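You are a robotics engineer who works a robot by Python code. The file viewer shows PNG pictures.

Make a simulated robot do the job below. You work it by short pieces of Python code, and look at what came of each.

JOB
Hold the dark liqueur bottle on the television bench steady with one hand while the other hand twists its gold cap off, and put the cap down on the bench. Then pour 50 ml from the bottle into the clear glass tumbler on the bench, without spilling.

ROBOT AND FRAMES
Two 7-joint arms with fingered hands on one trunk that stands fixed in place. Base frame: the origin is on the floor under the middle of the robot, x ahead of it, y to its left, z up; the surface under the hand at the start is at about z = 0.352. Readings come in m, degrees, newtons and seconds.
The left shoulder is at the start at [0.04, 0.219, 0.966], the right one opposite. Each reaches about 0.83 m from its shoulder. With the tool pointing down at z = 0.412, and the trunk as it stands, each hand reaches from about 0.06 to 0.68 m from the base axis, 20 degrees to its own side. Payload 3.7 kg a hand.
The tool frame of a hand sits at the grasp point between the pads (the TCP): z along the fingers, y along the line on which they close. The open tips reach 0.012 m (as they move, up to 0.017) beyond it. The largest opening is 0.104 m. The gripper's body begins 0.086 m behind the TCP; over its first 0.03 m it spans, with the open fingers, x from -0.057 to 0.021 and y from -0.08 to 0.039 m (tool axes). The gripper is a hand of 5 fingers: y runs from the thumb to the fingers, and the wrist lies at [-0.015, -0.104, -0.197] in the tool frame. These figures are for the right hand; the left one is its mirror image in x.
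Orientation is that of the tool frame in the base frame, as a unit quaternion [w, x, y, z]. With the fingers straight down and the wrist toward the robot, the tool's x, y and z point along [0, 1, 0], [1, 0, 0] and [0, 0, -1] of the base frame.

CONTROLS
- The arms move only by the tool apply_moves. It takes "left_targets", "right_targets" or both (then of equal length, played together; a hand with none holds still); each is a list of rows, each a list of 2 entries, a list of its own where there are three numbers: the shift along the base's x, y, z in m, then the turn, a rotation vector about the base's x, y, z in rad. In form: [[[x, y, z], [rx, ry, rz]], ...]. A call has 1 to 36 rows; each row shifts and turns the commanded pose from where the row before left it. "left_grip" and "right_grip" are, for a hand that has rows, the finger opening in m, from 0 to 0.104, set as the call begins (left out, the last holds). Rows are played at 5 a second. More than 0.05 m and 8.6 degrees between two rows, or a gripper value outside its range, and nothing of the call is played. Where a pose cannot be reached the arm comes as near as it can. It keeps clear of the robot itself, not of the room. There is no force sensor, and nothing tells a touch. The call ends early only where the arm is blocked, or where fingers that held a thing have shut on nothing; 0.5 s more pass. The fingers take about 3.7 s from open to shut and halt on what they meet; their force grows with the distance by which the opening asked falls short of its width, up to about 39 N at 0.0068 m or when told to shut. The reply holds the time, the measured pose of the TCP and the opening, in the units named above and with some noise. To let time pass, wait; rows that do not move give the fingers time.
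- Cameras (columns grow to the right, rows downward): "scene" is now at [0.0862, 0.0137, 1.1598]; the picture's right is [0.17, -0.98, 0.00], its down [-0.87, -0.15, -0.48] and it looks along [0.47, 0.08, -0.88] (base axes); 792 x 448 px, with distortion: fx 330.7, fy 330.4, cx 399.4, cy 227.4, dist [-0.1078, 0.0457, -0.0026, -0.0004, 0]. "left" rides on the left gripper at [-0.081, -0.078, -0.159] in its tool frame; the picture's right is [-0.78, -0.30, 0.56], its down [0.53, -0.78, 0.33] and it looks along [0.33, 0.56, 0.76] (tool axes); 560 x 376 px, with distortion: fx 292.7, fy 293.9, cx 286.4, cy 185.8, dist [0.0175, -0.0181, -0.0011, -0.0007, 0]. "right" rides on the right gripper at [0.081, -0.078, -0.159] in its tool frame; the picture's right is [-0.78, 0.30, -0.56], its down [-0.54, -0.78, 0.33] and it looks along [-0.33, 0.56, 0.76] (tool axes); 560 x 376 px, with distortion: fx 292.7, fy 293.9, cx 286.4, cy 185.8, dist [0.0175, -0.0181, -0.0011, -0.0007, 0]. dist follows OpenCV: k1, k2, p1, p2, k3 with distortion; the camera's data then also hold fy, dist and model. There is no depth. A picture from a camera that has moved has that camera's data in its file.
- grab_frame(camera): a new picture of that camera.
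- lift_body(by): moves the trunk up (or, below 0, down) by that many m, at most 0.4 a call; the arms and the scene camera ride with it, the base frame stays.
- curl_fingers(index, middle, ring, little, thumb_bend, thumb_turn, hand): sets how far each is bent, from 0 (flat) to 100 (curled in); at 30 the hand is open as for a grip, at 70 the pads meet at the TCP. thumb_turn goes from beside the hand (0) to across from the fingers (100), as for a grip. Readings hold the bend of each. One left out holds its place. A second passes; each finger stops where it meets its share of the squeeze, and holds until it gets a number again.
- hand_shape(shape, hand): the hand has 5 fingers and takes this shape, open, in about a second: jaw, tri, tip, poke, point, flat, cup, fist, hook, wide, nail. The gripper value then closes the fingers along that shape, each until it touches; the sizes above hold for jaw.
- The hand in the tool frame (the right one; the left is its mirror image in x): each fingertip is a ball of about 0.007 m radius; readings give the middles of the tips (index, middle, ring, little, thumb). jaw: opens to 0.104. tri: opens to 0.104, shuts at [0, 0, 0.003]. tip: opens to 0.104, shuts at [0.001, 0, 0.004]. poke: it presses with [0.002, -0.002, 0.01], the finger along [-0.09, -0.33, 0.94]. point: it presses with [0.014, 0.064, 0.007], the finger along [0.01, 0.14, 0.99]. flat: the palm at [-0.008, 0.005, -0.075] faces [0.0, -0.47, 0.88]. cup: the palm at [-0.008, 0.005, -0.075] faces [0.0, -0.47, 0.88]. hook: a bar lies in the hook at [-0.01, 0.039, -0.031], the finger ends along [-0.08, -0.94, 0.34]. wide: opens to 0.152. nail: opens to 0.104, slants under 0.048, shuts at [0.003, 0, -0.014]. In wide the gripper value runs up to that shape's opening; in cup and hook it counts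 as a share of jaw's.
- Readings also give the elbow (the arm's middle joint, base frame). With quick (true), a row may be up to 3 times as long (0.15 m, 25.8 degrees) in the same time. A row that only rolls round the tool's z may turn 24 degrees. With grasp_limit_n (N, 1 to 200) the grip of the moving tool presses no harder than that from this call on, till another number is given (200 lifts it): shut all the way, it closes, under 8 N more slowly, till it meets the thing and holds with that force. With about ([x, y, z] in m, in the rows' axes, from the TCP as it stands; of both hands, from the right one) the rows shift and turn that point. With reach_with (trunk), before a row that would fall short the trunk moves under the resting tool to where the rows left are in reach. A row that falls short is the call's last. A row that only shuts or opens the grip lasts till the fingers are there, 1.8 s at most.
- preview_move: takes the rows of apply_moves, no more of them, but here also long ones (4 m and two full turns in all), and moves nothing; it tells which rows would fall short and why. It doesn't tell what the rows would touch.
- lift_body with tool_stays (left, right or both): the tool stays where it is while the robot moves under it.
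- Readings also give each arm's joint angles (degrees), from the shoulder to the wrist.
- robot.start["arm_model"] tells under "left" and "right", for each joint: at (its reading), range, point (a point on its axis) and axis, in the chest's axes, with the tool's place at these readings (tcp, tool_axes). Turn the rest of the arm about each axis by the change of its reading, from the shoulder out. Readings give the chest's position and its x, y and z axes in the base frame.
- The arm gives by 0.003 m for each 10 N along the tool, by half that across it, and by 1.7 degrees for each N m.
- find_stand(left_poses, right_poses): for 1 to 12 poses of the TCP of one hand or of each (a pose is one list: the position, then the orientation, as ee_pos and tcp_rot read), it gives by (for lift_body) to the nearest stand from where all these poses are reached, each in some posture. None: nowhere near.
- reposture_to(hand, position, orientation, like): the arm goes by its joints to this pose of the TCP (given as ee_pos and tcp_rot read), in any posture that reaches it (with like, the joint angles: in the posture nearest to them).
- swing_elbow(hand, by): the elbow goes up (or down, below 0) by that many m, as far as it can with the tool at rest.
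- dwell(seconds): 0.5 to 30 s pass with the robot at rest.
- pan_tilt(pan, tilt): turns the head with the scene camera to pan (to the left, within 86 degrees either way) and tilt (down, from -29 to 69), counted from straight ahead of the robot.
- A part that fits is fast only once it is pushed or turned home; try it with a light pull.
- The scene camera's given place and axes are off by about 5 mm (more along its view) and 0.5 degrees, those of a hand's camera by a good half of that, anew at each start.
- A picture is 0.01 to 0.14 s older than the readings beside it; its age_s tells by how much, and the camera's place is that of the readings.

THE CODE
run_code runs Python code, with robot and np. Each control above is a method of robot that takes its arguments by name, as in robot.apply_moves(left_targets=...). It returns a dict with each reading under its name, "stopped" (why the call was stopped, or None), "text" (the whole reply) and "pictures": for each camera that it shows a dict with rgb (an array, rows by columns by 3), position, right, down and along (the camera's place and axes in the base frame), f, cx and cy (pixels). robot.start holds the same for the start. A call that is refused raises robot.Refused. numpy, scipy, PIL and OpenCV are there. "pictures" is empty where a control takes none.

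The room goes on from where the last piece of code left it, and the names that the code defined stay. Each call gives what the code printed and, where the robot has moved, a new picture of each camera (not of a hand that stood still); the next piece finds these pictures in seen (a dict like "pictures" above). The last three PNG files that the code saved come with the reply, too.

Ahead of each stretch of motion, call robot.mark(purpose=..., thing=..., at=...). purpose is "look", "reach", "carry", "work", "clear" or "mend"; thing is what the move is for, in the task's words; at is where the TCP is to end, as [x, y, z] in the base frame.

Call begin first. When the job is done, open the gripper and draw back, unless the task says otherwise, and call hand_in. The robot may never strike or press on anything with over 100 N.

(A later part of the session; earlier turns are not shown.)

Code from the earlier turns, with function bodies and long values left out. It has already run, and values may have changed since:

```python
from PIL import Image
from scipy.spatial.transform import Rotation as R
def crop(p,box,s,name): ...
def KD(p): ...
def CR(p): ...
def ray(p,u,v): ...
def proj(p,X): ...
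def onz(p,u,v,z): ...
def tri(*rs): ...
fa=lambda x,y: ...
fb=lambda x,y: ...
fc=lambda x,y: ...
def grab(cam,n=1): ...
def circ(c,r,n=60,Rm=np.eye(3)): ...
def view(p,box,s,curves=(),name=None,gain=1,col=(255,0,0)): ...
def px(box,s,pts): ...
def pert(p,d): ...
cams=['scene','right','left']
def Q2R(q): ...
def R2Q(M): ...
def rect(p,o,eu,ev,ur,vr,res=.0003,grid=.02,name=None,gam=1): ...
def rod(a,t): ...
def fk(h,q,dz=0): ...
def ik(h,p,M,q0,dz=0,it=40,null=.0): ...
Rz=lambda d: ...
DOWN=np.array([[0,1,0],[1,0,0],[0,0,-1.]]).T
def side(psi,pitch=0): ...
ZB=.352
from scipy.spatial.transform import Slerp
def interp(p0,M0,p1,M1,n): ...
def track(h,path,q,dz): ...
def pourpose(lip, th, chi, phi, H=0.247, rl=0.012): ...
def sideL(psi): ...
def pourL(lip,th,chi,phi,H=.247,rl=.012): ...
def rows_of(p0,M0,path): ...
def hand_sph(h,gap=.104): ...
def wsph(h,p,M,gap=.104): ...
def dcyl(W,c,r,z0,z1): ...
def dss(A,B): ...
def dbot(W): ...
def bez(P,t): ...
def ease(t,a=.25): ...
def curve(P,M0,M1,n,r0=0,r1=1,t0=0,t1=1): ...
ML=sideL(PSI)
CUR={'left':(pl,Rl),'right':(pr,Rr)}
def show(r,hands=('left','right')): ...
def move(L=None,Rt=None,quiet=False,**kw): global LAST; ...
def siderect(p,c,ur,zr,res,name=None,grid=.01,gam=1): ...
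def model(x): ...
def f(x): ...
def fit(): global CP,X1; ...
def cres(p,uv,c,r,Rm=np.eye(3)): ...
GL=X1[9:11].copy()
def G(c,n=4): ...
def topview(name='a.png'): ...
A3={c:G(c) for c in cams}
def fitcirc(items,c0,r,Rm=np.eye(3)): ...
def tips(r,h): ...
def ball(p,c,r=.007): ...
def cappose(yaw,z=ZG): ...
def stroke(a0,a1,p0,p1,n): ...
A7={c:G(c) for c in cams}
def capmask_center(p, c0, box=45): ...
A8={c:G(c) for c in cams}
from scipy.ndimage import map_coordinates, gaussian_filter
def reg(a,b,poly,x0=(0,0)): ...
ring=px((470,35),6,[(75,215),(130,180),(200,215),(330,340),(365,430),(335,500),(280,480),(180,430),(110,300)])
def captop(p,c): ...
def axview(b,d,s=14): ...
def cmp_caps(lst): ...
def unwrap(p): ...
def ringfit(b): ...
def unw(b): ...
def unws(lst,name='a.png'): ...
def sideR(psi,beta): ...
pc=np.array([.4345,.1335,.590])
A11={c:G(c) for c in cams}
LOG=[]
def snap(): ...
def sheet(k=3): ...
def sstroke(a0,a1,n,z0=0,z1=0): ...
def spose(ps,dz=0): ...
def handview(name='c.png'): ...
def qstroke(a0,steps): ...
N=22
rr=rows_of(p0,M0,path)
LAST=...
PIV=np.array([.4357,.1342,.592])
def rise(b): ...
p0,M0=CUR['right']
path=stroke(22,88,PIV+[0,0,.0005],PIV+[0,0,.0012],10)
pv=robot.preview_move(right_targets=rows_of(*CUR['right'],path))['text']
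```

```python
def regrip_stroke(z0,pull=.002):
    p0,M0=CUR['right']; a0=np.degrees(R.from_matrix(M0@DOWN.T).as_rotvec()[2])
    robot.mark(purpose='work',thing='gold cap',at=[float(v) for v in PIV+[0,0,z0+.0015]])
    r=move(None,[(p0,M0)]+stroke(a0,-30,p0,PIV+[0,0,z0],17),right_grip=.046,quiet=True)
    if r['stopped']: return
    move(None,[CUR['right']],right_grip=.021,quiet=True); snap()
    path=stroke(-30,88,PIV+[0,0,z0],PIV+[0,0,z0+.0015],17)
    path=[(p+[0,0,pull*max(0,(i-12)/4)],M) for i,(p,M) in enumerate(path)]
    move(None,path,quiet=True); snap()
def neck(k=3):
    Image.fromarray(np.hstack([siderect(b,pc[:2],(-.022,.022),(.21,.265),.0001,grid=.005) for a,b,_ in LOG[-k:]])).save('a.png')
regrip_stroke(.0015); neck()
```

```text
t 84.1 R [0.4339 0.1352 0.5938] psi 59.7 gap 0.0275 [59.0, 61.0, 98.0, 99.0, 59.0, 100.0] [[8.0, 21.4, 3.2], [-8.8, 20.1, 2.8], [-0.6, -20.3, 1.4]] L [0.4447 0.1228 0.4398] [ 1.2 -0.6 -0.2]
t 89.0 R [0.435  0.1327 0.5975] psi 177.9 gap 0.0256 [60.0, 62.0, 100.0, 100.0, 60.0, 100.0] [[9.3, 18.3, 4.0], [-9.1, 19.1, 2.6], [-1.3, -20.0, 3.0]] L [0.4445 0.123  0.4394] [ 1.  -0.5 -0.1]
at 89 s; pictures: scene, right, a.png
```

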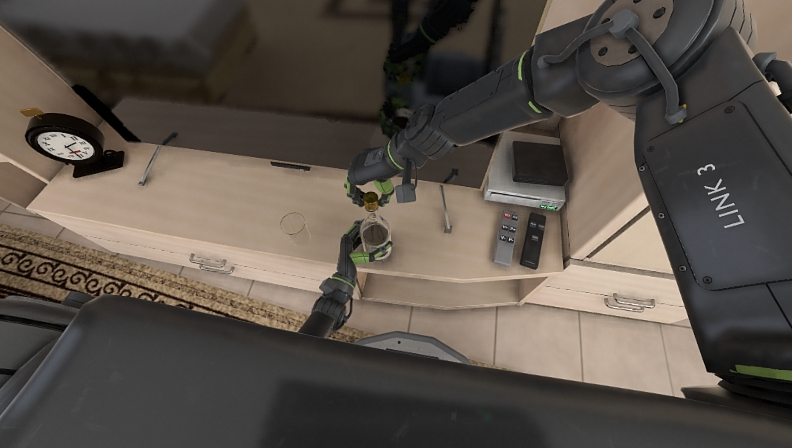

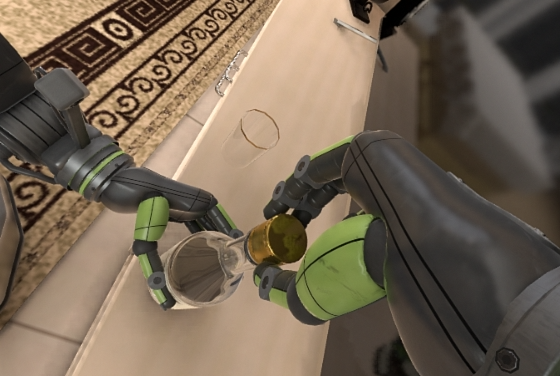

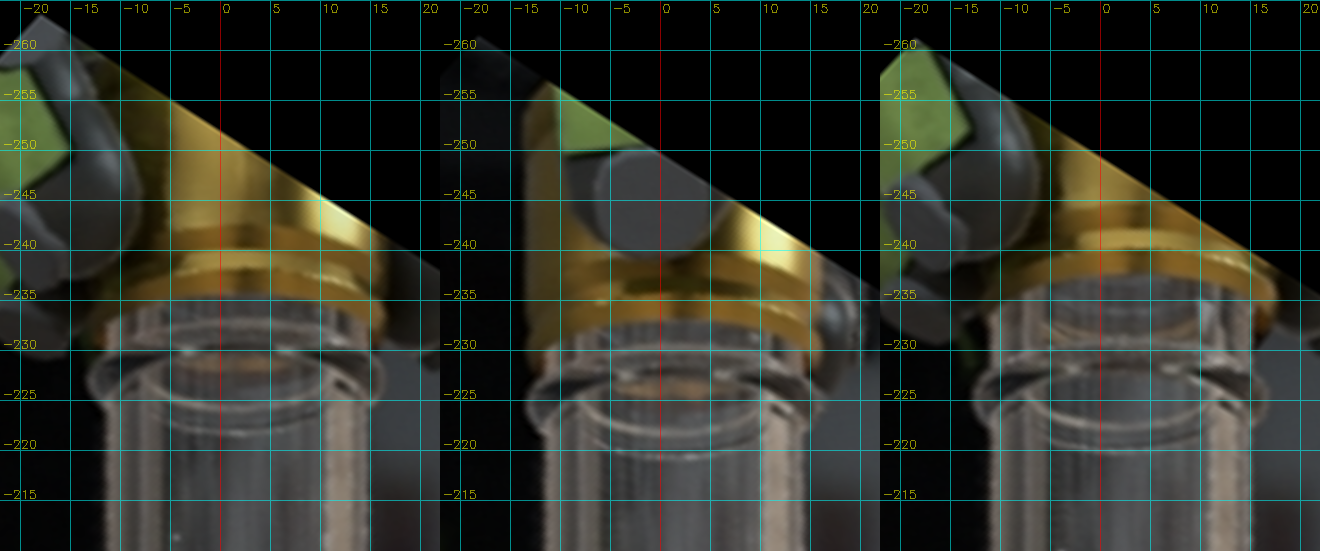

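```python
BOT=np.array([.436,.133])
p0,M0=CUR['right']; PD=np.array([.445,.005,.365]); MD=Rz(50)@DOWN
lift=[(p0+[0,0,d],M0) for d in (.002,.006,.012,.02,.029)]
top=lift[-1][0]
Pb=[top,top+[0,-.005,.045],np.r_[PD[0],PD[1]-.01,.68],PD+[0,-.0,.16],PD+[0,0,.014]]
sl=Slerp([0,1],R.from_matrix([M0,MD])); n=19
def eo(t): return ease(.12+.88*t,.25)
path=lift+[(bez(Pb,(eo(t)-eo(0))/(1-eo(0))),sl(ease(t/.6)).as_matrix()) for t in np.linspace(0,1,n+1)[1:]]
WL=wsph('left',np.array(LAST['left_ee_pos']),ML,.06)
for p,M in path[4::2]: W=wsph('right',p,M,.027); print(p,round(dbot(W),3),round(dss(W,WL),3),round((W[:,0]+W[:,3]).max(),3))
rr=rows_of(p0,M0,path); print(np.linalg.norm(rr,axis=2).max(0))
pv=robot.preview_move(right_targets=rr+[[[0,0,-.016],[0,0,0]]])['text']; print(pv)
```

```text
[0.4357 0.1342 0.626 ] 0.012 0.155 0.502
[0.4361 0.1275 0.6395] 0.026 0.165 0.503
[0.4375 0.1051 0.6501] 0.036 0.18 0.507
[0.4396 0.0754 0.6463] 0.038 0.187 0.511
[0.4416 0.0469 0.6251] 0.047 0.169 0.514
[0.4433 0.0246 0.5864] 0.059 0.138 0.515
[0.4444 0.0109 0.5316] 0.057 0.098 0.516
[0.4449 0.0055 0.4649] 0.054 0.065 0.516
[0.445  0.0049 0.4103] 0.054 0.055 0.516
[0.445  0.005  0.3825] 0.054 0.055 0.516
[0.0344 0.0776]
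every row is in reach
right fingertips at the last pose, as now bent (base frame): [[0.449, 0.025, 0.359], [0.463, 0.013, 0.36], [0.461, -0.015, 0.429], [0.469, -0.024, 0.433], [0.432, -0.011, 0.36]]
at 89 s; pictures: scene
```

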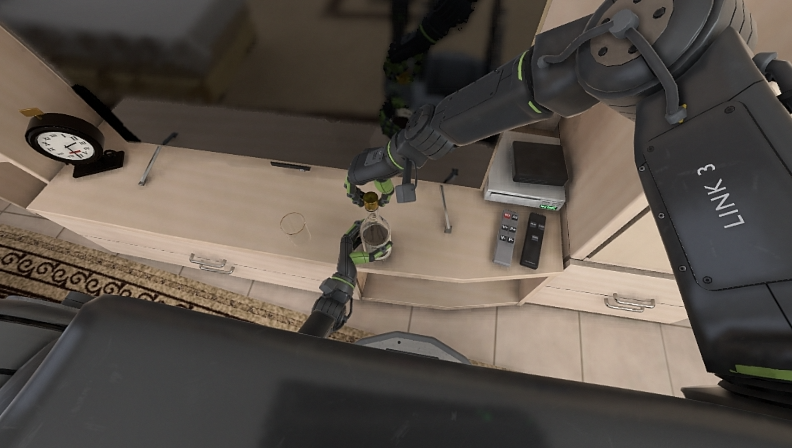

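```python
robot.mark(purpose='carry',thing='gold cap',at=[float(v) for v in PD])
lift=[(p0+[0,0,d],M0) for d in (.002,.005,.010,.017,.025,.033)]
Pb[0]=lift[-1][0]
path=lift+[(bez(Pb,(eo(t)-eo(0))/(1-eo(0))),sl(ease(t/.6)).as_matrix()) for t in np.linspace(0,1,n+1)[1:]]
move(None,path); snap()
A13={c:G(c,6) for c in cams}
Image.fromarray(np.hstack([view(a,(225,180,335,320),5) for a,b,_ in LOG[-2:]])).save('a.png')
siderect(A13['left'],BOT,(-.055,.075),(-.03,.27),.0003,'b.png');
```

```text
t 94.3 stopped None chest [0.0002, 0.0004, 0.9675]
left [0.4445 0.1225 0.4398] err mm [-1.1 -6.1  1.8] deg [ 0.94 -0.68 -0.09] gap 0.0485 q [-1.7, -2.8, 2.1, 44.6, 162.1, -48.6, -81.7]
right [0.4446 0.0031 0.3794] err mm [-0.4 -1.9  0.4] deg [-0.18  0.19 -0.24] gap 0.0245 q [52.9, 13.7, -112.1, 63.0, -151.3, 16.7, -131.9]
t 94.3 R [0.4446 0.0031 0.3794] psi 139.8 gap 0.0245 [60.0, 62.0, 100.0, 100.0, 61.0, 100.0] [[7.7, 19.4, 4.2], [-9.4, 17.4, 2.8], [-0.3, -20.4, 3.1]] L [0.4445 0.1225 0.4398] [ 0.9 -0.7 -0.1]
at 94 s; pictures: scene, right, a.png, b.png
```

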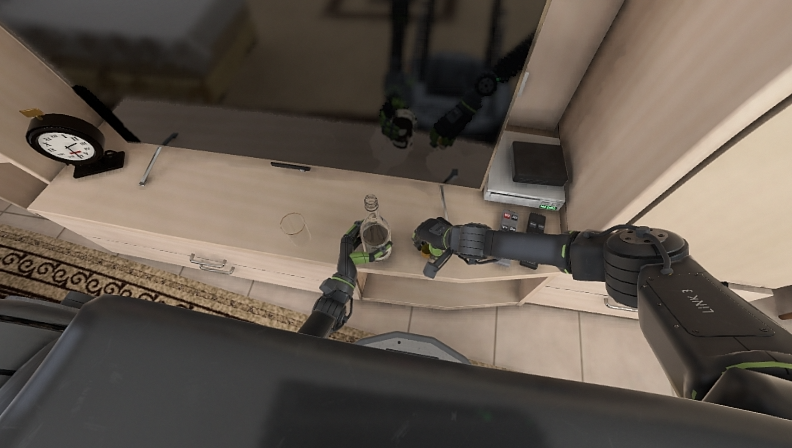

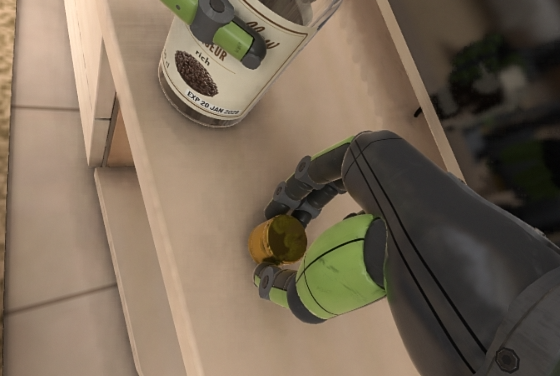

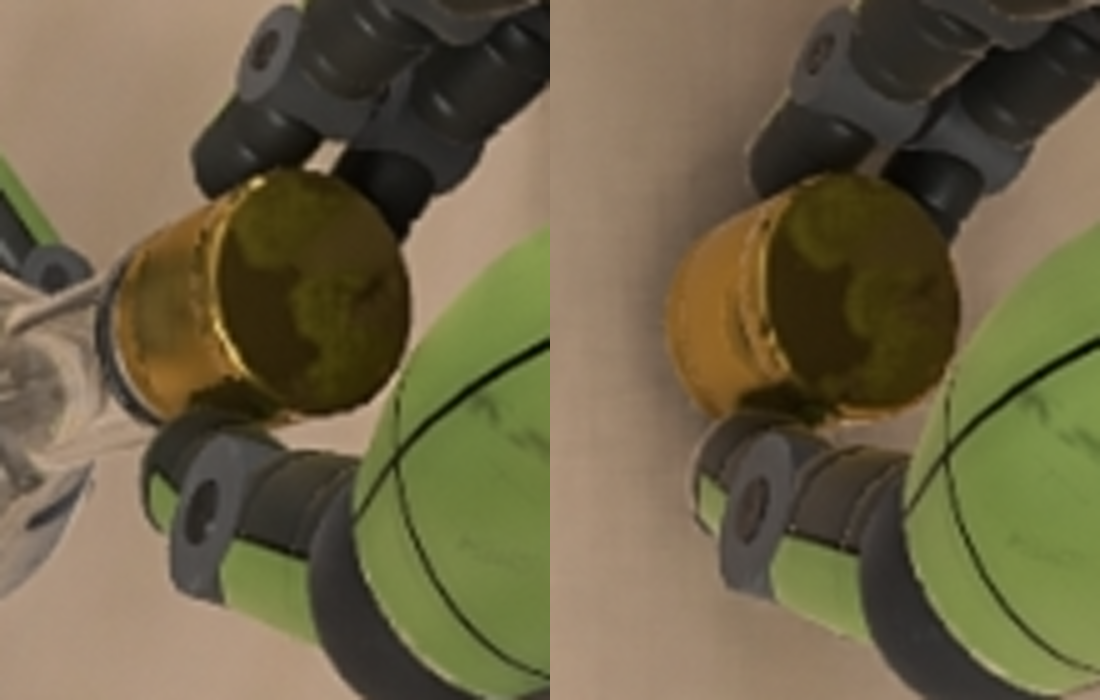

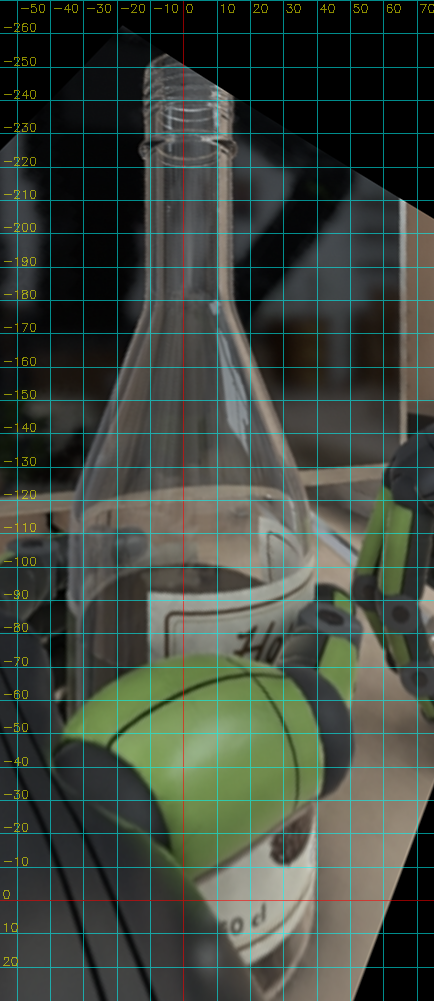

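```python
p0,M0=CUR['right']
move(None,[(p0-[0,0,d],M0) for d in (.005,.010,.0135,.015)]); snap()
robot.mark(purpose='clear',thing='gold cap',at=[.445,.005,.41])
p0,M0=CUR['right']
move(None,[(p0,M0)]*4+curve([p0,np.r_[p0[:2],.41]],M0,M0,6),right_grip=.06); snap()
Image.fromarray(np.hstack([view(a,(205,180,335,320),4) for a,b,_ in LOG[-3:]])).save('a.png')
```

```text
t 96.2 stopped None chest [0.0002, 0.0004, 0.9677]
left [0.4445 0.1226 0.4398] err mm [-1.1 -6.   1.8] deg [ 0.94 -0.68 -0.09] gap 0.0485 q [-1.7, -2.8, 2.1, 44.5, 162.1, -48.6, -81.7]
right [0.443  0.0049 0.3639] err mm [-2.  -0.1 -0.1] deg [-0.07  0.15 -0.24] gap 0.0245 q [50.2, 12.1, -110.2, 58.3, -149.1, 14.9, -136.6]
t 96.2 R [0.443  0.0049 0.3639] psi 139.8 gap 0.0245 [60.0, 62.0, 100.0, 100.0, 61.0, 100.0] [[7.7, 19.4, 4.2], [-9.4, 17.4, 2.8], [-0.3, -20.4, 3.1]] L [0.4445 0.1226 0.4398] [ 0.9 -0.7 -0.1]
t 99.5 stopped None chest [0.0001, 0.0003, 0.9677]
left [0.4445 0.1227 0.4399] err mm [-1.1 -5.9  1.9] deg [ 1.15 -0.6  -0.09] gap 0.0485 q [-1.8, -2.8, 2.1, 44.7, 162.1, -48.4, -81.8]
right [0.4439 0.0036 0.4106] err mm [-1.1 -1.4  0.6] deg [-0.07  0.15 -0.24] gap 0.0613 q [54.6, 17.4, -108.6, 71.2, -149.5, 22.2, -135.3]
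t 99.5 R [0.4439 0.0036 0.4106] psi 139.8 gap 0.0613 [46.0, 47.0, 95.0, 96.0, 46.0, 100.0] [[9.2, 36.6, 4.0], [-8.3, 37.0, 4.1], [0.0, -38.2, 3.4]] L [0.4445 0.1227 0.4399] [ 1.2 -0.6 -0.1]
at 100 s; pictures: scene, right, a.png
```

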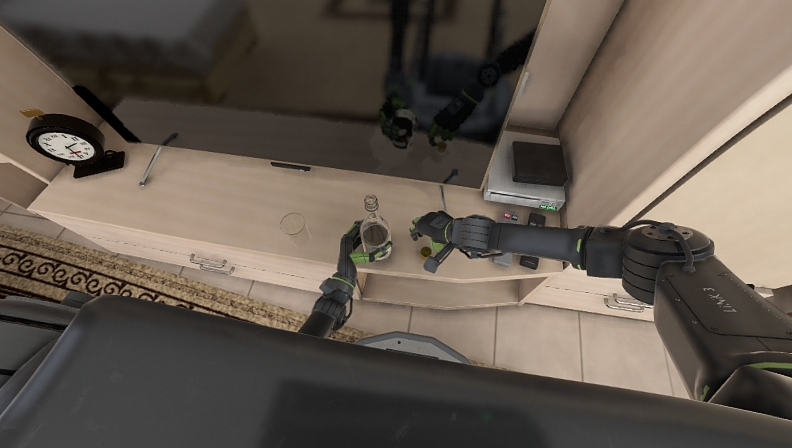

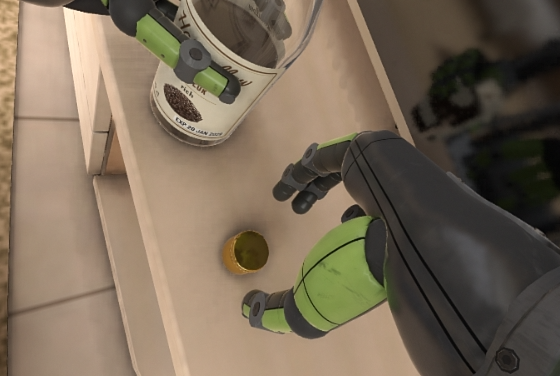

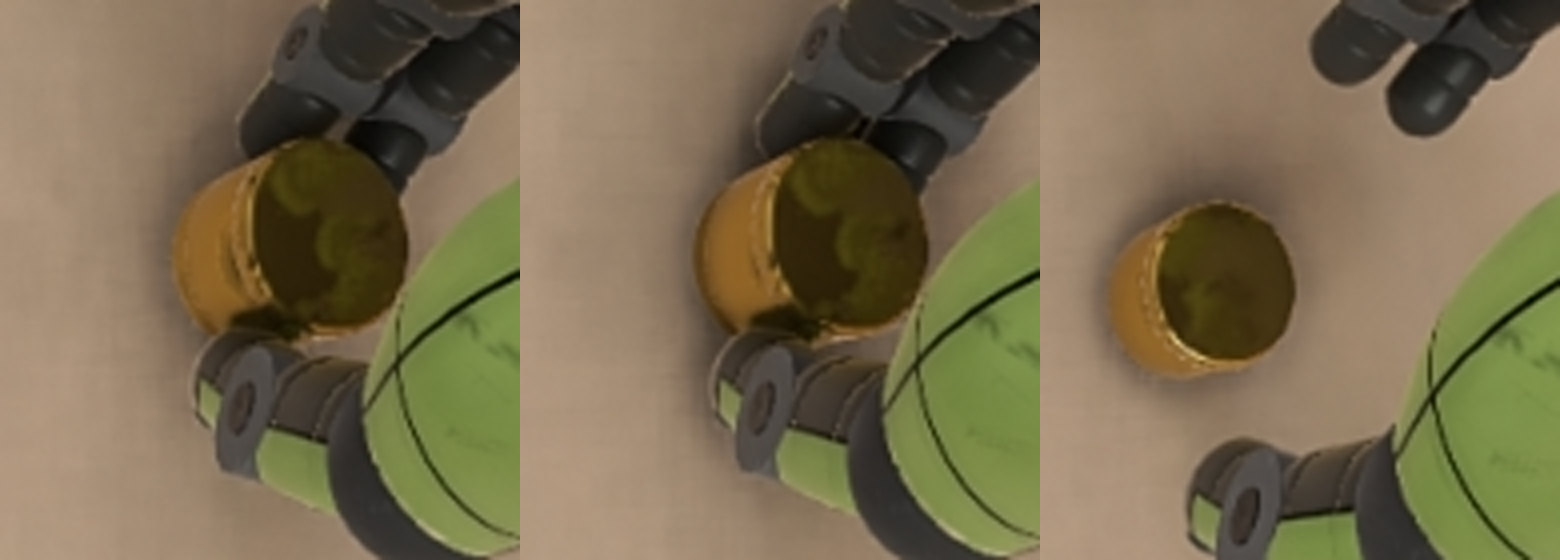

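```python
A14={c:G(c,6) for c in cams}; R14=LAST
lab=np.array([[255,232],[280,222],[318,275],[300,285],[282,275]])
lab2=np.array([[183,312],[200,305],[235,328],[205,342],[186,338]])
for nm,b in [('A7',A7['left']),('A8',A8['left']),('A11',A11['left']),('A13',A13['left']),('A14',A14['left'])]:
    print(nm,reg(A3['left'],b,ring)[0],reg(A3['left'],b,lab)[0],reg(A3['left'],b,lab2)[0])
# bottle content against tilt
zz=np.arange(.0065,.249,.001); rin=np.interp(zz,[0,.115,.18,.25],[.0315,.0315,.0093,.0093])
def seg(r,h): h=np.clip(h,-r,r); return r*r*np.arccos(-h/r)+h*np.sqrt(r*r-h*h)
def Vb(th,head=0): t=np.radians(th); return seg(rin,-.0093+(.249-zz)/np.tan(t)+head/np.sin(t)).sum()*.001*1e6
print([(t,round(Vb(t))) for t in range(78,92)])
# view poses
for tcp in ([.445,.005,.41],[.45,.12,.41],[.45,.18,.41]):
  for ps,b in [(165,90),(175,90),(150,70),(160,70),(140,50),(150,50),(120,30),(130,30)]:
    M=sideR(ps,b); cam=dict(A14['right']); Mt=Q2R(LAST['right_tcp_rot']); cam['position']=np.array(tcp)+M@Mt.T@(A14['right']['position']-LAST['right_ee_pos']); cam['right'],cam['down'],cam['along']=(M@Mt.T@CR(A14['right'])).T
    d=np.r_[GL,.375]-cam['position']
    print(tcp,ps,b,proj(cam,[np.r_[GL,.355],np.r_[GL,.46]]).round().tolist(),'dist %.2f elev %.0f'%(np.linalg.norm(d),np.degrees(np.arcsin(-d[2]/np.linalg.norm(d)))),(wsph('right',np.array(tcp),M)[:,[0,3]].sum(1).max()).round(3),robot.preview_move(right_targets=rows_of(*CUR['right'],interp(*CUR['right'],np.array(tcp),M,4)))['text'][:18])
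view(A14['scene'],(335,180,405,272),11,[circ([.4355,.1325,.601],.0125),circ([.4355,.1325,.355],.0355)],name='a.png')
view(A14['right'],(130,0,330,160),5,[circ([.4355,.1325,.355],.0355)],name='b.png');
```

```text
A7 [-1.3971 -1.5741] [0.5381 1.8344] [0.5878 4.0188]
A8 [1.3272 3.2179] [-1.2584  3.3468] [-1.3713  2.7406]
A11 [-0.2586  1.8175] [-2.765   2.9035] [-1.9575  2.1389]
A13 [-3.1951  0.    ] [-1.9514  1.2438] [-1.899   1.9977]
A14 [-3.2964  0.3752] [-2.4499  1.5967] [-2.1501  2.05  ]
[(78, 417), (79, 405), (80, 389), (81, 369), (82, 346), (83, 321), (84, 295), (85, 268), (86, 240), (87, 212), (88, 184), (89, 157), (90, 130), (91, 105)]
[0.445, 0.005, 0.41] 165 90 [[274.0, -11.0], [328.0, -97.0]] dist 0.45 elev 26 0.519 every row is in re
[0.445, 0.005, 0.41] 175 90 [[310.0, 18.0], [369.0, -55.0]] dist 0.46 elev 25 0.512 every row is in re
[0.445, 0.005, 0.41] 150 70 [[210.0, 8.0], [215.0, -94.0]] dist 0.45 elev 28 0.536 every row is in re
[0.445, 0.005, 0.41] 160 70 [[255.0, 16.0], [272.0, -79.0]] dist 0.46 elev 27 0.541 every row is in re
[0.445, 0.005, 0.41] 140 50 [[187.0, 66.0], [156.0, -17.0]] dist 0.47 elev 26 0.544 every row is in re
[0.445, 0.005, 0.41] 150 50 [[227.0, 56.0], [207.0, -28.0]] dist 0.48 elev 26 0.568 right hand would f
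[0.445, 0.005, 0.41] 120 30 [[160.0, 156.0], [106.0, 100.0]] dist 0.50 elev 21 0.532 right hand would f
[0.445, 0.005, 0.41] 130 30 [[190.0, 132.0], [143.0, 74.0]] dist 0.50 elev 21 0.538 right hand would f
[0.45, 0.12, 0.41] 165 90 [[259.0, 48.0], [321.0, -40.0]] dist 0.35 elev 34 0.524 right hand would f
[0.45, 0.12, 0.41] 175 90 [[289.0, 67.0], [355.0, -9.0]] dist 0.36 elev 32 0.517 right hand would f
[0.45, 0.12, 0.41] 150 70 [[214.0, 68.0], [221.0, -37.0]] dist 0.35 elev 36 0.541 right hand would f
[0.45, 0.12, 0.41] 160 70 [[249.0, 71.0], [268.0, -27.0]] dist 0.36 elev 36 0.546 right hand would f
[0.45, 0.12, 0.41] 140 50 [[201.0, 114.0], [167.0, 24.0]] dist 0.37 elev 34 0.549 right hand would f
[0.45, 0.12, 0.41] 150 50 [[232.0, 104.0], [209.0, 14.0]] dist 0.38 elev 33 0.573 right hand would f
[0.45, 0.12, 0.41] 120 30 [[184.0, 185.0], [121.0, 122.0]] dist 0.39 elev 28 0.537 right hand would f
[0.45, 0.12, 0.41] 130 30 [[207.0, 165.0], [152.0, 99.0]] dist 0.40 elev 27 0.543 right hand would f
[0.45, 0.18, 0.41] 165 90 [[252.0, 88.0], [318.0, 5.0]] dist 0.30 elev 40 0.524 right hand would f
[0.45, 0.18, 0.41] 175 90 [[276.0, 101.0], [347.0, 27.0]] dist 0.31 elev 38 0.517 right hand would f
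[0.45, 0.18, 0.41] 150 70 [[220.0, 108.0], [230.0, 6.0]] dist 0.31 elev 43 0.541 right hand would f
[0.45, 0.18, 0.41] 160 70 [[248.0, 109.0], [268.0, 12.0]] dist 0.31 elev 42 0.546 right hand would f
[0.45, 0.18, 0.41] 140 50 [[213.0, 145.0], [179.0, 54.0]] dist 0.33 elev 39 0.549 right hand would f
[0.45, 0.18, 0.41] 150 50 [[238.0, 137.0], [213.0, 44.0]] dist 0.33 elev 39 0.573 right hand would f
[0.45, 0.18, 0.41] 120 30 [[203.0, 204.0], [135.0, 136.0]] dist 0.34 elev 32 0.537 right hand would f
[0.45, 0.18, 0.41] 130 30 [[221.0, 187.0], [161.0, 116.0]] dist 0.34 elev 32 0.543 right hand would f
at 100 s; pictures: scene, a.png, b.png
```

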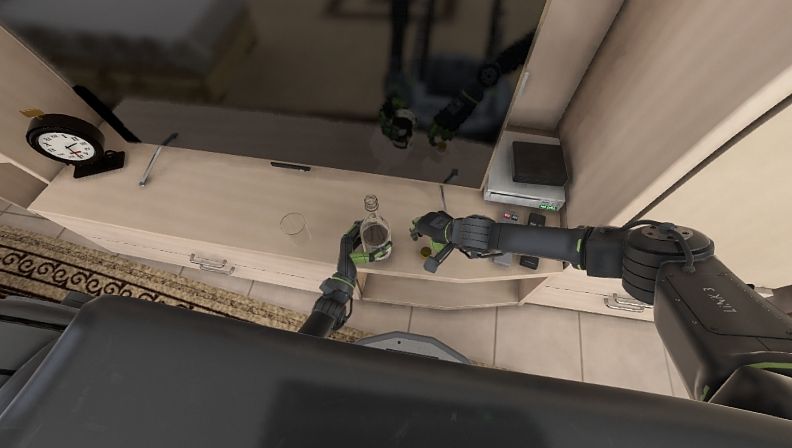

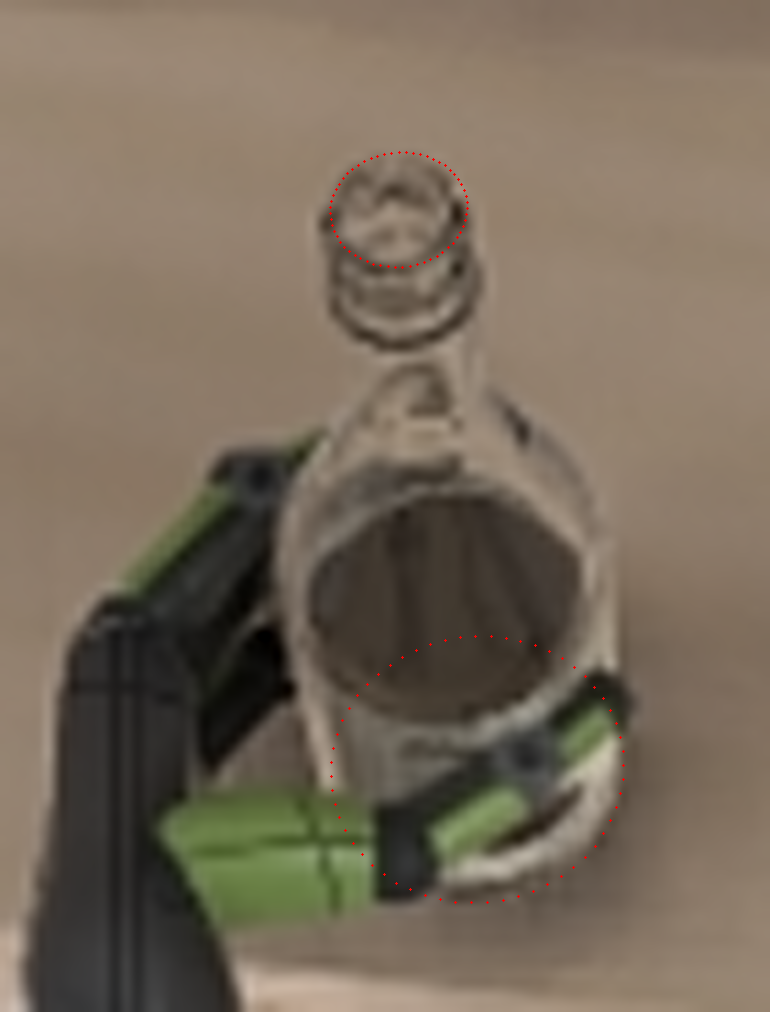

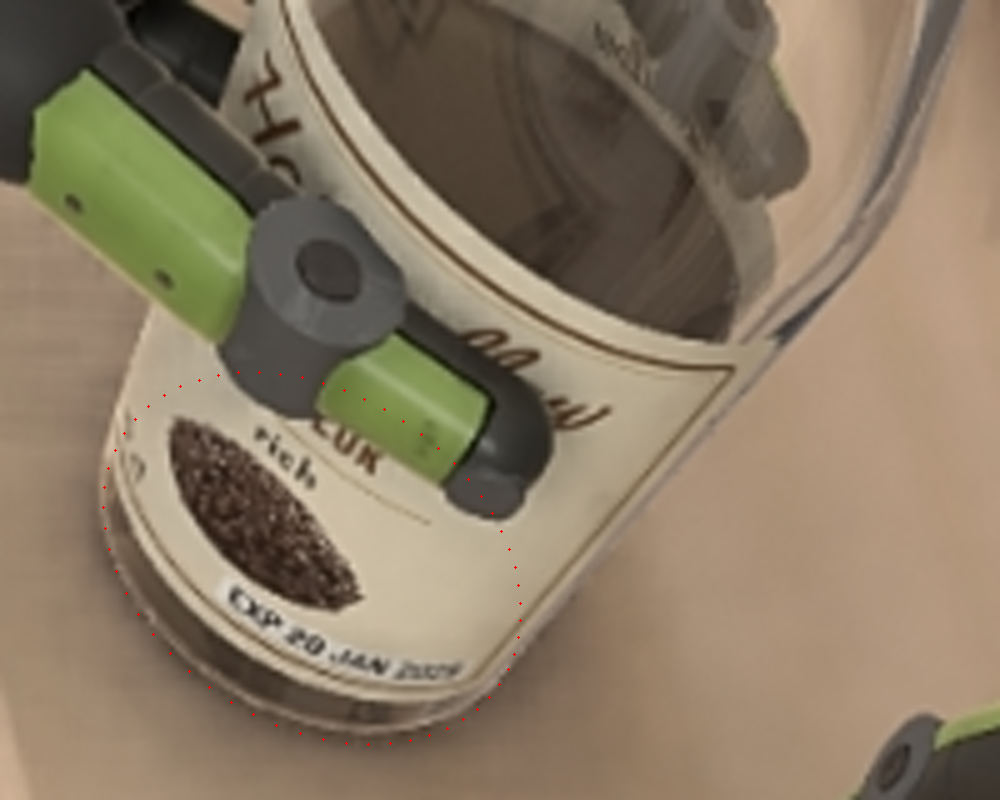

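```python
Mt=Q2R(LAST['right_tcp_rot']); cpos=Mt.T@(A14['right']['position']-LAST['right_ee_pos']); crot=Mt.T@CR(A14['right'])
def rcam(p,M):
    cam=dict(A14['right']); cam['position']=p+M@cpos; cam['right'],cam['down'],cam['along']=(M@crot).T; return cam
cand=[]; SH=np.array([.04,-.219,.966])
gp=np.r_[circ(np.r_[GL,.352],.03,9),circ(np.r_[GL,.47],.03,9)]
for ps in range(60,171,10):
  for b in range(20,91,10):
    M=sideR(ps,b)
    for x in np.arange(.28,.49,.04):
      for y in np.arange(.04,.27,.04):
        for z in (.39,.42,.45):
            p=np.array([x,y,z]); w=p+M@[-.015,-.104,-.197]
            if np.linalg.norm(w-SH)>.595: continue
            cam=rcam(p,M); d=np.r_[GL,.375]-cam['position']
            if d@cam['along']<.1: continue
            uv=proj(cam,gp)
            if uv.min()<8 or uv[:,1].max()>365 or not np.all((uv[:,0]<238)|(uv[:,1]<125)|((uv[:,0]<268)&(uv[:,1]<280))): continue
            W=wsph('right',p,M,.06)
            if (W[:,2]-W[:,3]).min()<.375 or dcyl(W,GL,.031,ZB,.5)<.06: continue
            D=np.linalg.norm(d); el=np.arcsin(-d[2]/D); cand.append((D/np.cos(el),D,np.degrees(el),ps,b,p,uv.mean(0)))
cand.sort(key=lambda c:c[0]); print(len(cand)); k=0
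for c in cand[:150]:
    t=robot.preview_move(right_targets=rows_of(*CUR['right'],interp(*CUR['right'],c[5],sideR(c[3],c[4]),4)))['text']
    if t.startswith('every'):
        print(np.round(c[:5],3),c[5],c[6].round()); k+=1
        if k>14: break
```

```text
1029
[ 0.406  0.33  35.66  90.    30.   ] [0.4  0.2  0.42] [158. 199.]
[  0.408   0.333  35.257 100.     30.   ] [0.4  0.2  0.42] [178. 179.]
[ 0.415  0.345 33.871 90.    30.   ] [0.36 0.2  0.42] [179. 169.]
[  0.416   0.346  33.754 100.     30.   ] [0.36 0.2  0.42] [201. 151.]
[  0.417   0.314  41.187 100.     40.   ] [0.44 0.2  0.42] [130. 194.]
[ 0.419  0.351 33.252 90.    30.   ] [0.44 0.16 0.42] [107. 233.]
[  0.421   0.323  39.751 100.     40.   ] [0.4  0.2  0.42] [161. 161.]
[ 0.422  0.354 32.848 80.    30.   ] [0.4  0.16 0.42] [110. 227.]
[  0.422   0.326  39.359 110.     40.   ] [0.4  0.2  0.42] [185. 144.]
[ 0.426  0.36  32.226 90.    30.   ] [0.4  0.16 0.42] [133. 200.]
[  0.427   0.337  37.816 100.     40.   ] [0.36 0.2  0.42] [188. 133.]
[  0.427   0.338  37.712 110.     40.   ] [0.36 0.2  0.42] [214. 119.]
[  0.429   0.365  31.806 100.     30.   ] [0.4  0.16 0.42] [156. 176.]
[  0.431   0.344  36.903 100.     40.   ] [0.44 0.16 0.42] [104. 184.]
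[  0.431   0.367  31.578 110.     30.   ] [0.4  0.16 0.42] [180. 155.]
at 100 s; pictures: scene
```

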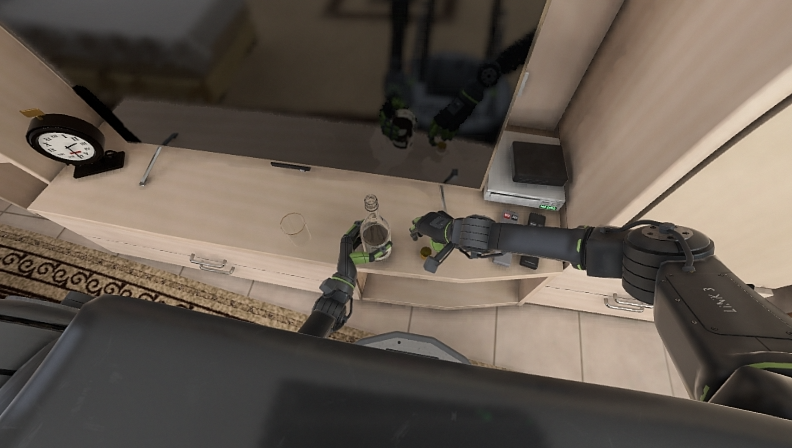

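```python
Ry=lambda d:R.from_euler('y',d,degrees=True).as_matrix()
pL0=np.array([.4445,.1226,.4398]); ML0=R.from_rotvec(np.radians([1.0,-.65,-.09])).as_matrix()@ML
CUR['left']=(pL0,ML0)
Bb=np.array([.4352,.1335,ZB]); Rb0=Rz(-83); LIPB=np.array([.0093,0,.249]); CB=np.array([0,0,.086])
def hand_of(pt,loc,th,chi):
    Rb=Rz(chi)@Ry(th); base=np.array(pt)-Rb@loc; D=Rb@Rb0.T
    return base+D@(pL0-Bb),D@ML0
def bottle_of(p,M):
    D=M@ML0.T; return p-D@(pL0-Bb),D@Rb0
prof=[(0.002,.0345),(.03,.0355),(.06,.0355),(.09,.0355),(.115,.0355),(.14,.027),(.16,.02),(.18,.013),(.2,.013),(.212,.013),(.224,.015),(.236,.0135),(.249,.0128)]
BP=np.vstack([circ([0,0,z],r,25) for z,r in prof])
def bpts(p,M):
    b,Rb=bottle_of(p,M); X=BP@Rb.T+b; return np.c_[X,np.zeros(len(X))]
CHI=-72; HD=Rz(CHI)@[1,0,0]; LIP=np.r_[GL,.460]-.004*HD
def lip_at(th): k=max(0,82-th); return LIP+k*(np.array([0,0,.002])-.0012*HD)
def ppose(th): return hand_of(lip_at(th),LIPB,th,CHI)
TH1=75; b1,Rb1=bottle_of(*ppose(TH1)); c1=b1+Rb1@CB; c0=Bb+CB+[0,0,.03]
def carry(u):
    th=TH1*np.clip((u-.08)/.92,0,1)**1.15
    return hand_of(bez([c0,c0+[-.01,.0,.14],np.array([.385,.40,.60]),c1+[-.003,.008,.09],c1],u),CB,th,-83+(CHI+83)*u)
n=30
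pathL=[carry(ease(t,.3)) for t in np.linspace(0,1,n+1)[1:]]
PV=np.array([.40,.19,.425]); MV=sideR(100,33)
p0,M0=CUR['right']; RP0=(p0,M0)
pathR=curve([p0,p0+[-.01,.03,.04],PV+[0,-.06,.02],PV],M0,MV,n,r0=.25,t0=.25)
CAPD=np.array([.443,.005])
for (a,A),(b,B) in list(zip(pathL,pathR))[1::2]:
    WL=np.vstack([wsph('left',a,A,.06),bpts(a,A)]); WR=wsph('right',b,B,.06)
    print(a.round(3),'glass %.3f zmin %.3f xmax %.3f | LR %.3f Rcap %.3f Rz %.3f'%(dcyl(WL,GL,.031,ZB,.437),(WL[:,2]-WL[:,3]).min(),(WL[:,0]+WL[:,3]).max(),dss(WL,WR),dcyl(WR,CAPD,.015,ZB,.378),(WR[:,2]-WR[:,3]).min()))
for th in (75,80,83,86,88,90): print(th,round(dcyl(bpts(*ppose(th)),GL,.031,ZB,.437),4))
rl=rows_of(*CUR['left'],[carry(0)]+pathL+[ppose(t) for t in (80,85,90,93)]); rr=rows_of(p0,M0,[RP0]+pathR+[pathR[-1]]*4)
print(np.linalg.norm(rl,axis=2).max(0),np.linalg.norm(rr,axis=2).max(0)); print(robot.preview_move(left_targets=rl,right_targets=rr)['text'])
```

```text
[0.444 0.123 0.476] glass 0.106 zmin 0.390 xmax 0.482 | LR 0.051 Rcap 0.027 Rz 0.398
[0.443 0.125 0.492] glass 0.104 zmin 0.406 xmax 0.481 | LR 0.056 Rcap 0.027 Rz 0.398
[0.439 0.136 0.515] glass 0.098 zmin 0.429 xmax 0.477 | LR 0.066 Rcap 0.027 Rz 0.398
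[0.434 0.161 0.54 ] glass 0.088 zmin 0.452 xmax 0.472 | LR 0.099 Rcap 0.027 Rz 0.398
[0.426 0.205 0.559] glass 0.071 zmin 0.471 xmax 0.464 | LR 0.146 Rcap 0.029 Rz 0.401
[0.418 0.259 0.568] glass 0.055 zmin 0.479 xmax 0.455 | LR 0.194 Rcap 0.033 Rz 0.408
[0.41  0.316 0.566] glass 0.043 zmin 0.479 xmax 0.447 | LR 0.239 Rcap 0.042 Rz 0.416
[0.403 0.372 0.556] glass 0.050 zmin 0.472 xmax 0.440 | LR 0.261 Rcap 0.055 Rz 0.421
[0.397 0.421 0.539] glass 0.085 zmin 0.460 xmax 0.434 | LR 0.272 Rcap 0.065 Rz 0.422
[0.393 0.462 0.515] glass 0.092 zmin 0.444 xmax 0.431 | LR 0.261 Rcap 0.073 Rz 0.419
[0.39  0.49  0.488] glass 0.092 zmin 0.425 xmax 0.432 | LR 0.235 Rcap 0.080 Rz 0.412
[0.389 0.504 0.464] glass 0.076 zmin 0.408 xmax 0.436 | LR 0.202 Rcap 0.079 Rz 0.403
[0.389 0.509 0.445] glass 0.050 zmin 0.396 xmax 0.439 | LR 0.175 Rcap 0.075 Rz 0.393
[0.389 0.51  0.434] glass 0.032 zmin 0.388 xmax 0.441 | LR 0.159 Rcap 0.075 Rz 0.387
[0.389 0.51  0.43 ] glass 0.025 zmin 0.386 xmax 0.441 | LR 0.153 Rcap 0.075 Rz 0.384
75 0.0254
80 0.017
83 0.0143
86 0.0156
88 0.0164
90 0.0173
[0.03   0.0873] [0.0132 0.071 ]
every row is in reach
left fingertips at the last pose, as now bent (base frame): [[0.422, 0.512, 0.482], [0.417, 0.529, 0.483], [0.411, 0.543, 0.488], [0.405, 0.557, 0.503], [0.363, 0.502, 0.442]]
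right fingertips at the last pose, as now bent (base frame): [[0.434, 0.204, 0.43], [0.436, 0.194, 0.415], [0.402, 0.129, 0.434], [0.403, 0.118, 0.428], [0.361, 0.185, 0.423]]
at 100 s; pictures: scene
```

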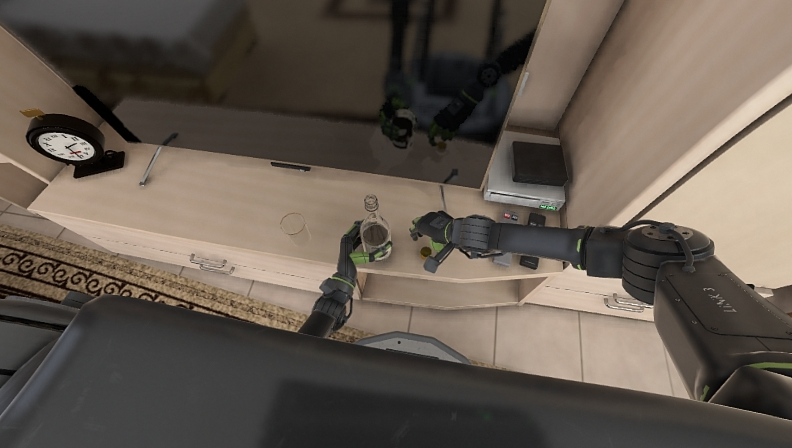

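```python
robot.mark(purpose='carry',thing='liqueur bottle',at=[float(v) for v in ppose(TH1)[0]])
move(curve([pL0,carry(0)[0]],ML0,ML0,5),grasp_limit_n=200)
def seat():
    b=G('left',2); print('seat',[reg(A14['left'],b,x)[0].round(1) for x in (ring+[-3,0],lab,lab2)],LAST['left_bend'],(np.array(LAST['left_fingertips'])*1000).round(1).tolist()); return b
b=seat()
```

```text
t 100.9 stopped None chest [0.0002, 0.0004, 0.9676]
left [0.4436 0.1234 0.4695] err mm [-0.9  0.8 -0.3] deg [ 0.08  0.08 -0.07] gap 0.0484 q [-7.5, -1.7, -0.9, 58.8, 163.5, -40.0, -80.0]
right [0.4441 0.0038 0.4105] err mm [-0.9 -1.2  0.5] deg [-0.07  0.15 -0.24] gap 0.0613 q [54.6, 17.3, -108.7, 71.1, -149.3, 22.2, -135.3]
seat [array([-1.4, -2.3]), array([-0.2,  0.6]), array([0.7, 1.3])] [48.0, 48.0, 48.0, 44.0, 55.0, 100.0] [[-7.0, 35.0, 3.1], [12.6, 35.0, 4.3], [28.0, 36.3, 0.0], [44.5, 43.4, -11.8], [0.5, -35.8, 3.3]]
at 101 s; pictures: scene, left
```

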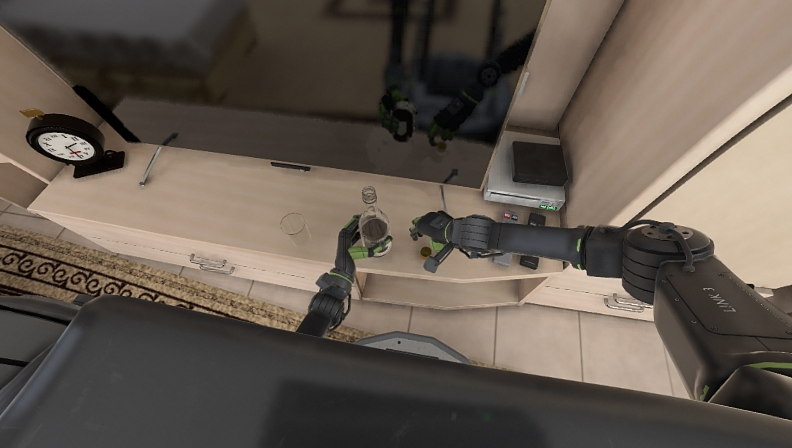

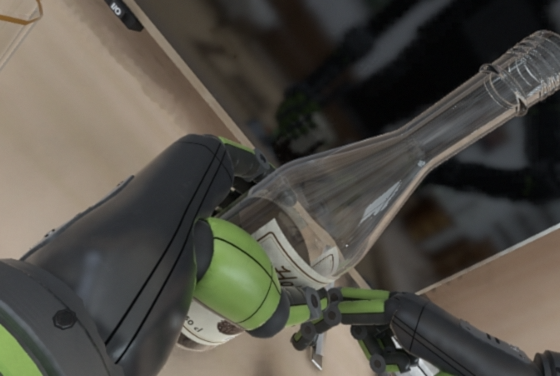

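```python
A15={c:G(c,6) for c in cams}
TH1=72; b1,Rb1=bottle_of(*ppose(TH1)); c1=b1+Rb1@CB
pathL=[carry(ease(t,.3)) for t in np.linspace(0,1,n+1)[1:]]
mn=min(dcyl(np.vstack([wsph('left',a,A,.06),bpts(a,A)]),GL,.031,ZB,.437) for a,A in pathL); print(mn); assert mn>.02
robot.mark(purpose='carry',thing='liqueur bottle',at=[float(v) for v in ppose(TH1)[0]])
move(pathL,pathR); b=seat()
A16={c:G(c,8) for c in cams}
def bcurves(r=None):
    r=r or LAST; b,Rb=bottle_of(np.array(r['left_ee_pos']),Q2R(r['left_tcp_rot'])); print('tilt',np.degrees(np.arccos(Rb[2,2])).round(2),'lip',b+Rb@LIPB)
    return [circ([0,0,z],rr,30)@Rb.T+b for z,rr in [(.249,.0128),(.115,.0355),(.002,.035)]]
gcv=[circ(*model(X1)[k],40) for k in('rim','gf','gb')]
bc=bcurves()
view(A16['right'],(70,50,290,260),5,bc+gcv,name='a.png')
view(A16['scene'],(180,160,330,290),7,bc+gcv,name='b.png');
```

```text
0.03066667697391964
t 107.7 stopped None chest [-0.0001, 0.0024, 0.9714]
left [0.3896 0.5121 0.4257] err mm [ 0.4  1.3 -2. ] deg [0.2  0.02 0.15] gap 0.048 q [-10.2, 16.7, 32.7, 60.8, 126.3, -29.2, -98.0]
right [0.398  0.1885 0.4243] err mm [-2.  -1.5 -0.7] deg [-0.02  0.1   0.02] gap 0.0617 q [28.6, -0.1, -80.6, 46.9, -138.3, -7.1, -118.3]
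seat [array([4. , 1.6]), array([0.4, 1. ]), array([ 0.5, -0.5])] [48.0, 48.0, 48.0, 44.0, 55.0, 100.0] [[-6.4, 35.3, 4.8], [11.2, 34.7, 3.7], [27.6, 36.8, -0.6], [42.7, 43.0, -11.9], [0.5, -35.8, 3.3]]
tilt 72.2 lip [0.4296 0.3645 0.4775]
at 108 s; pictures: scene, right, left, a.png, b.png
```

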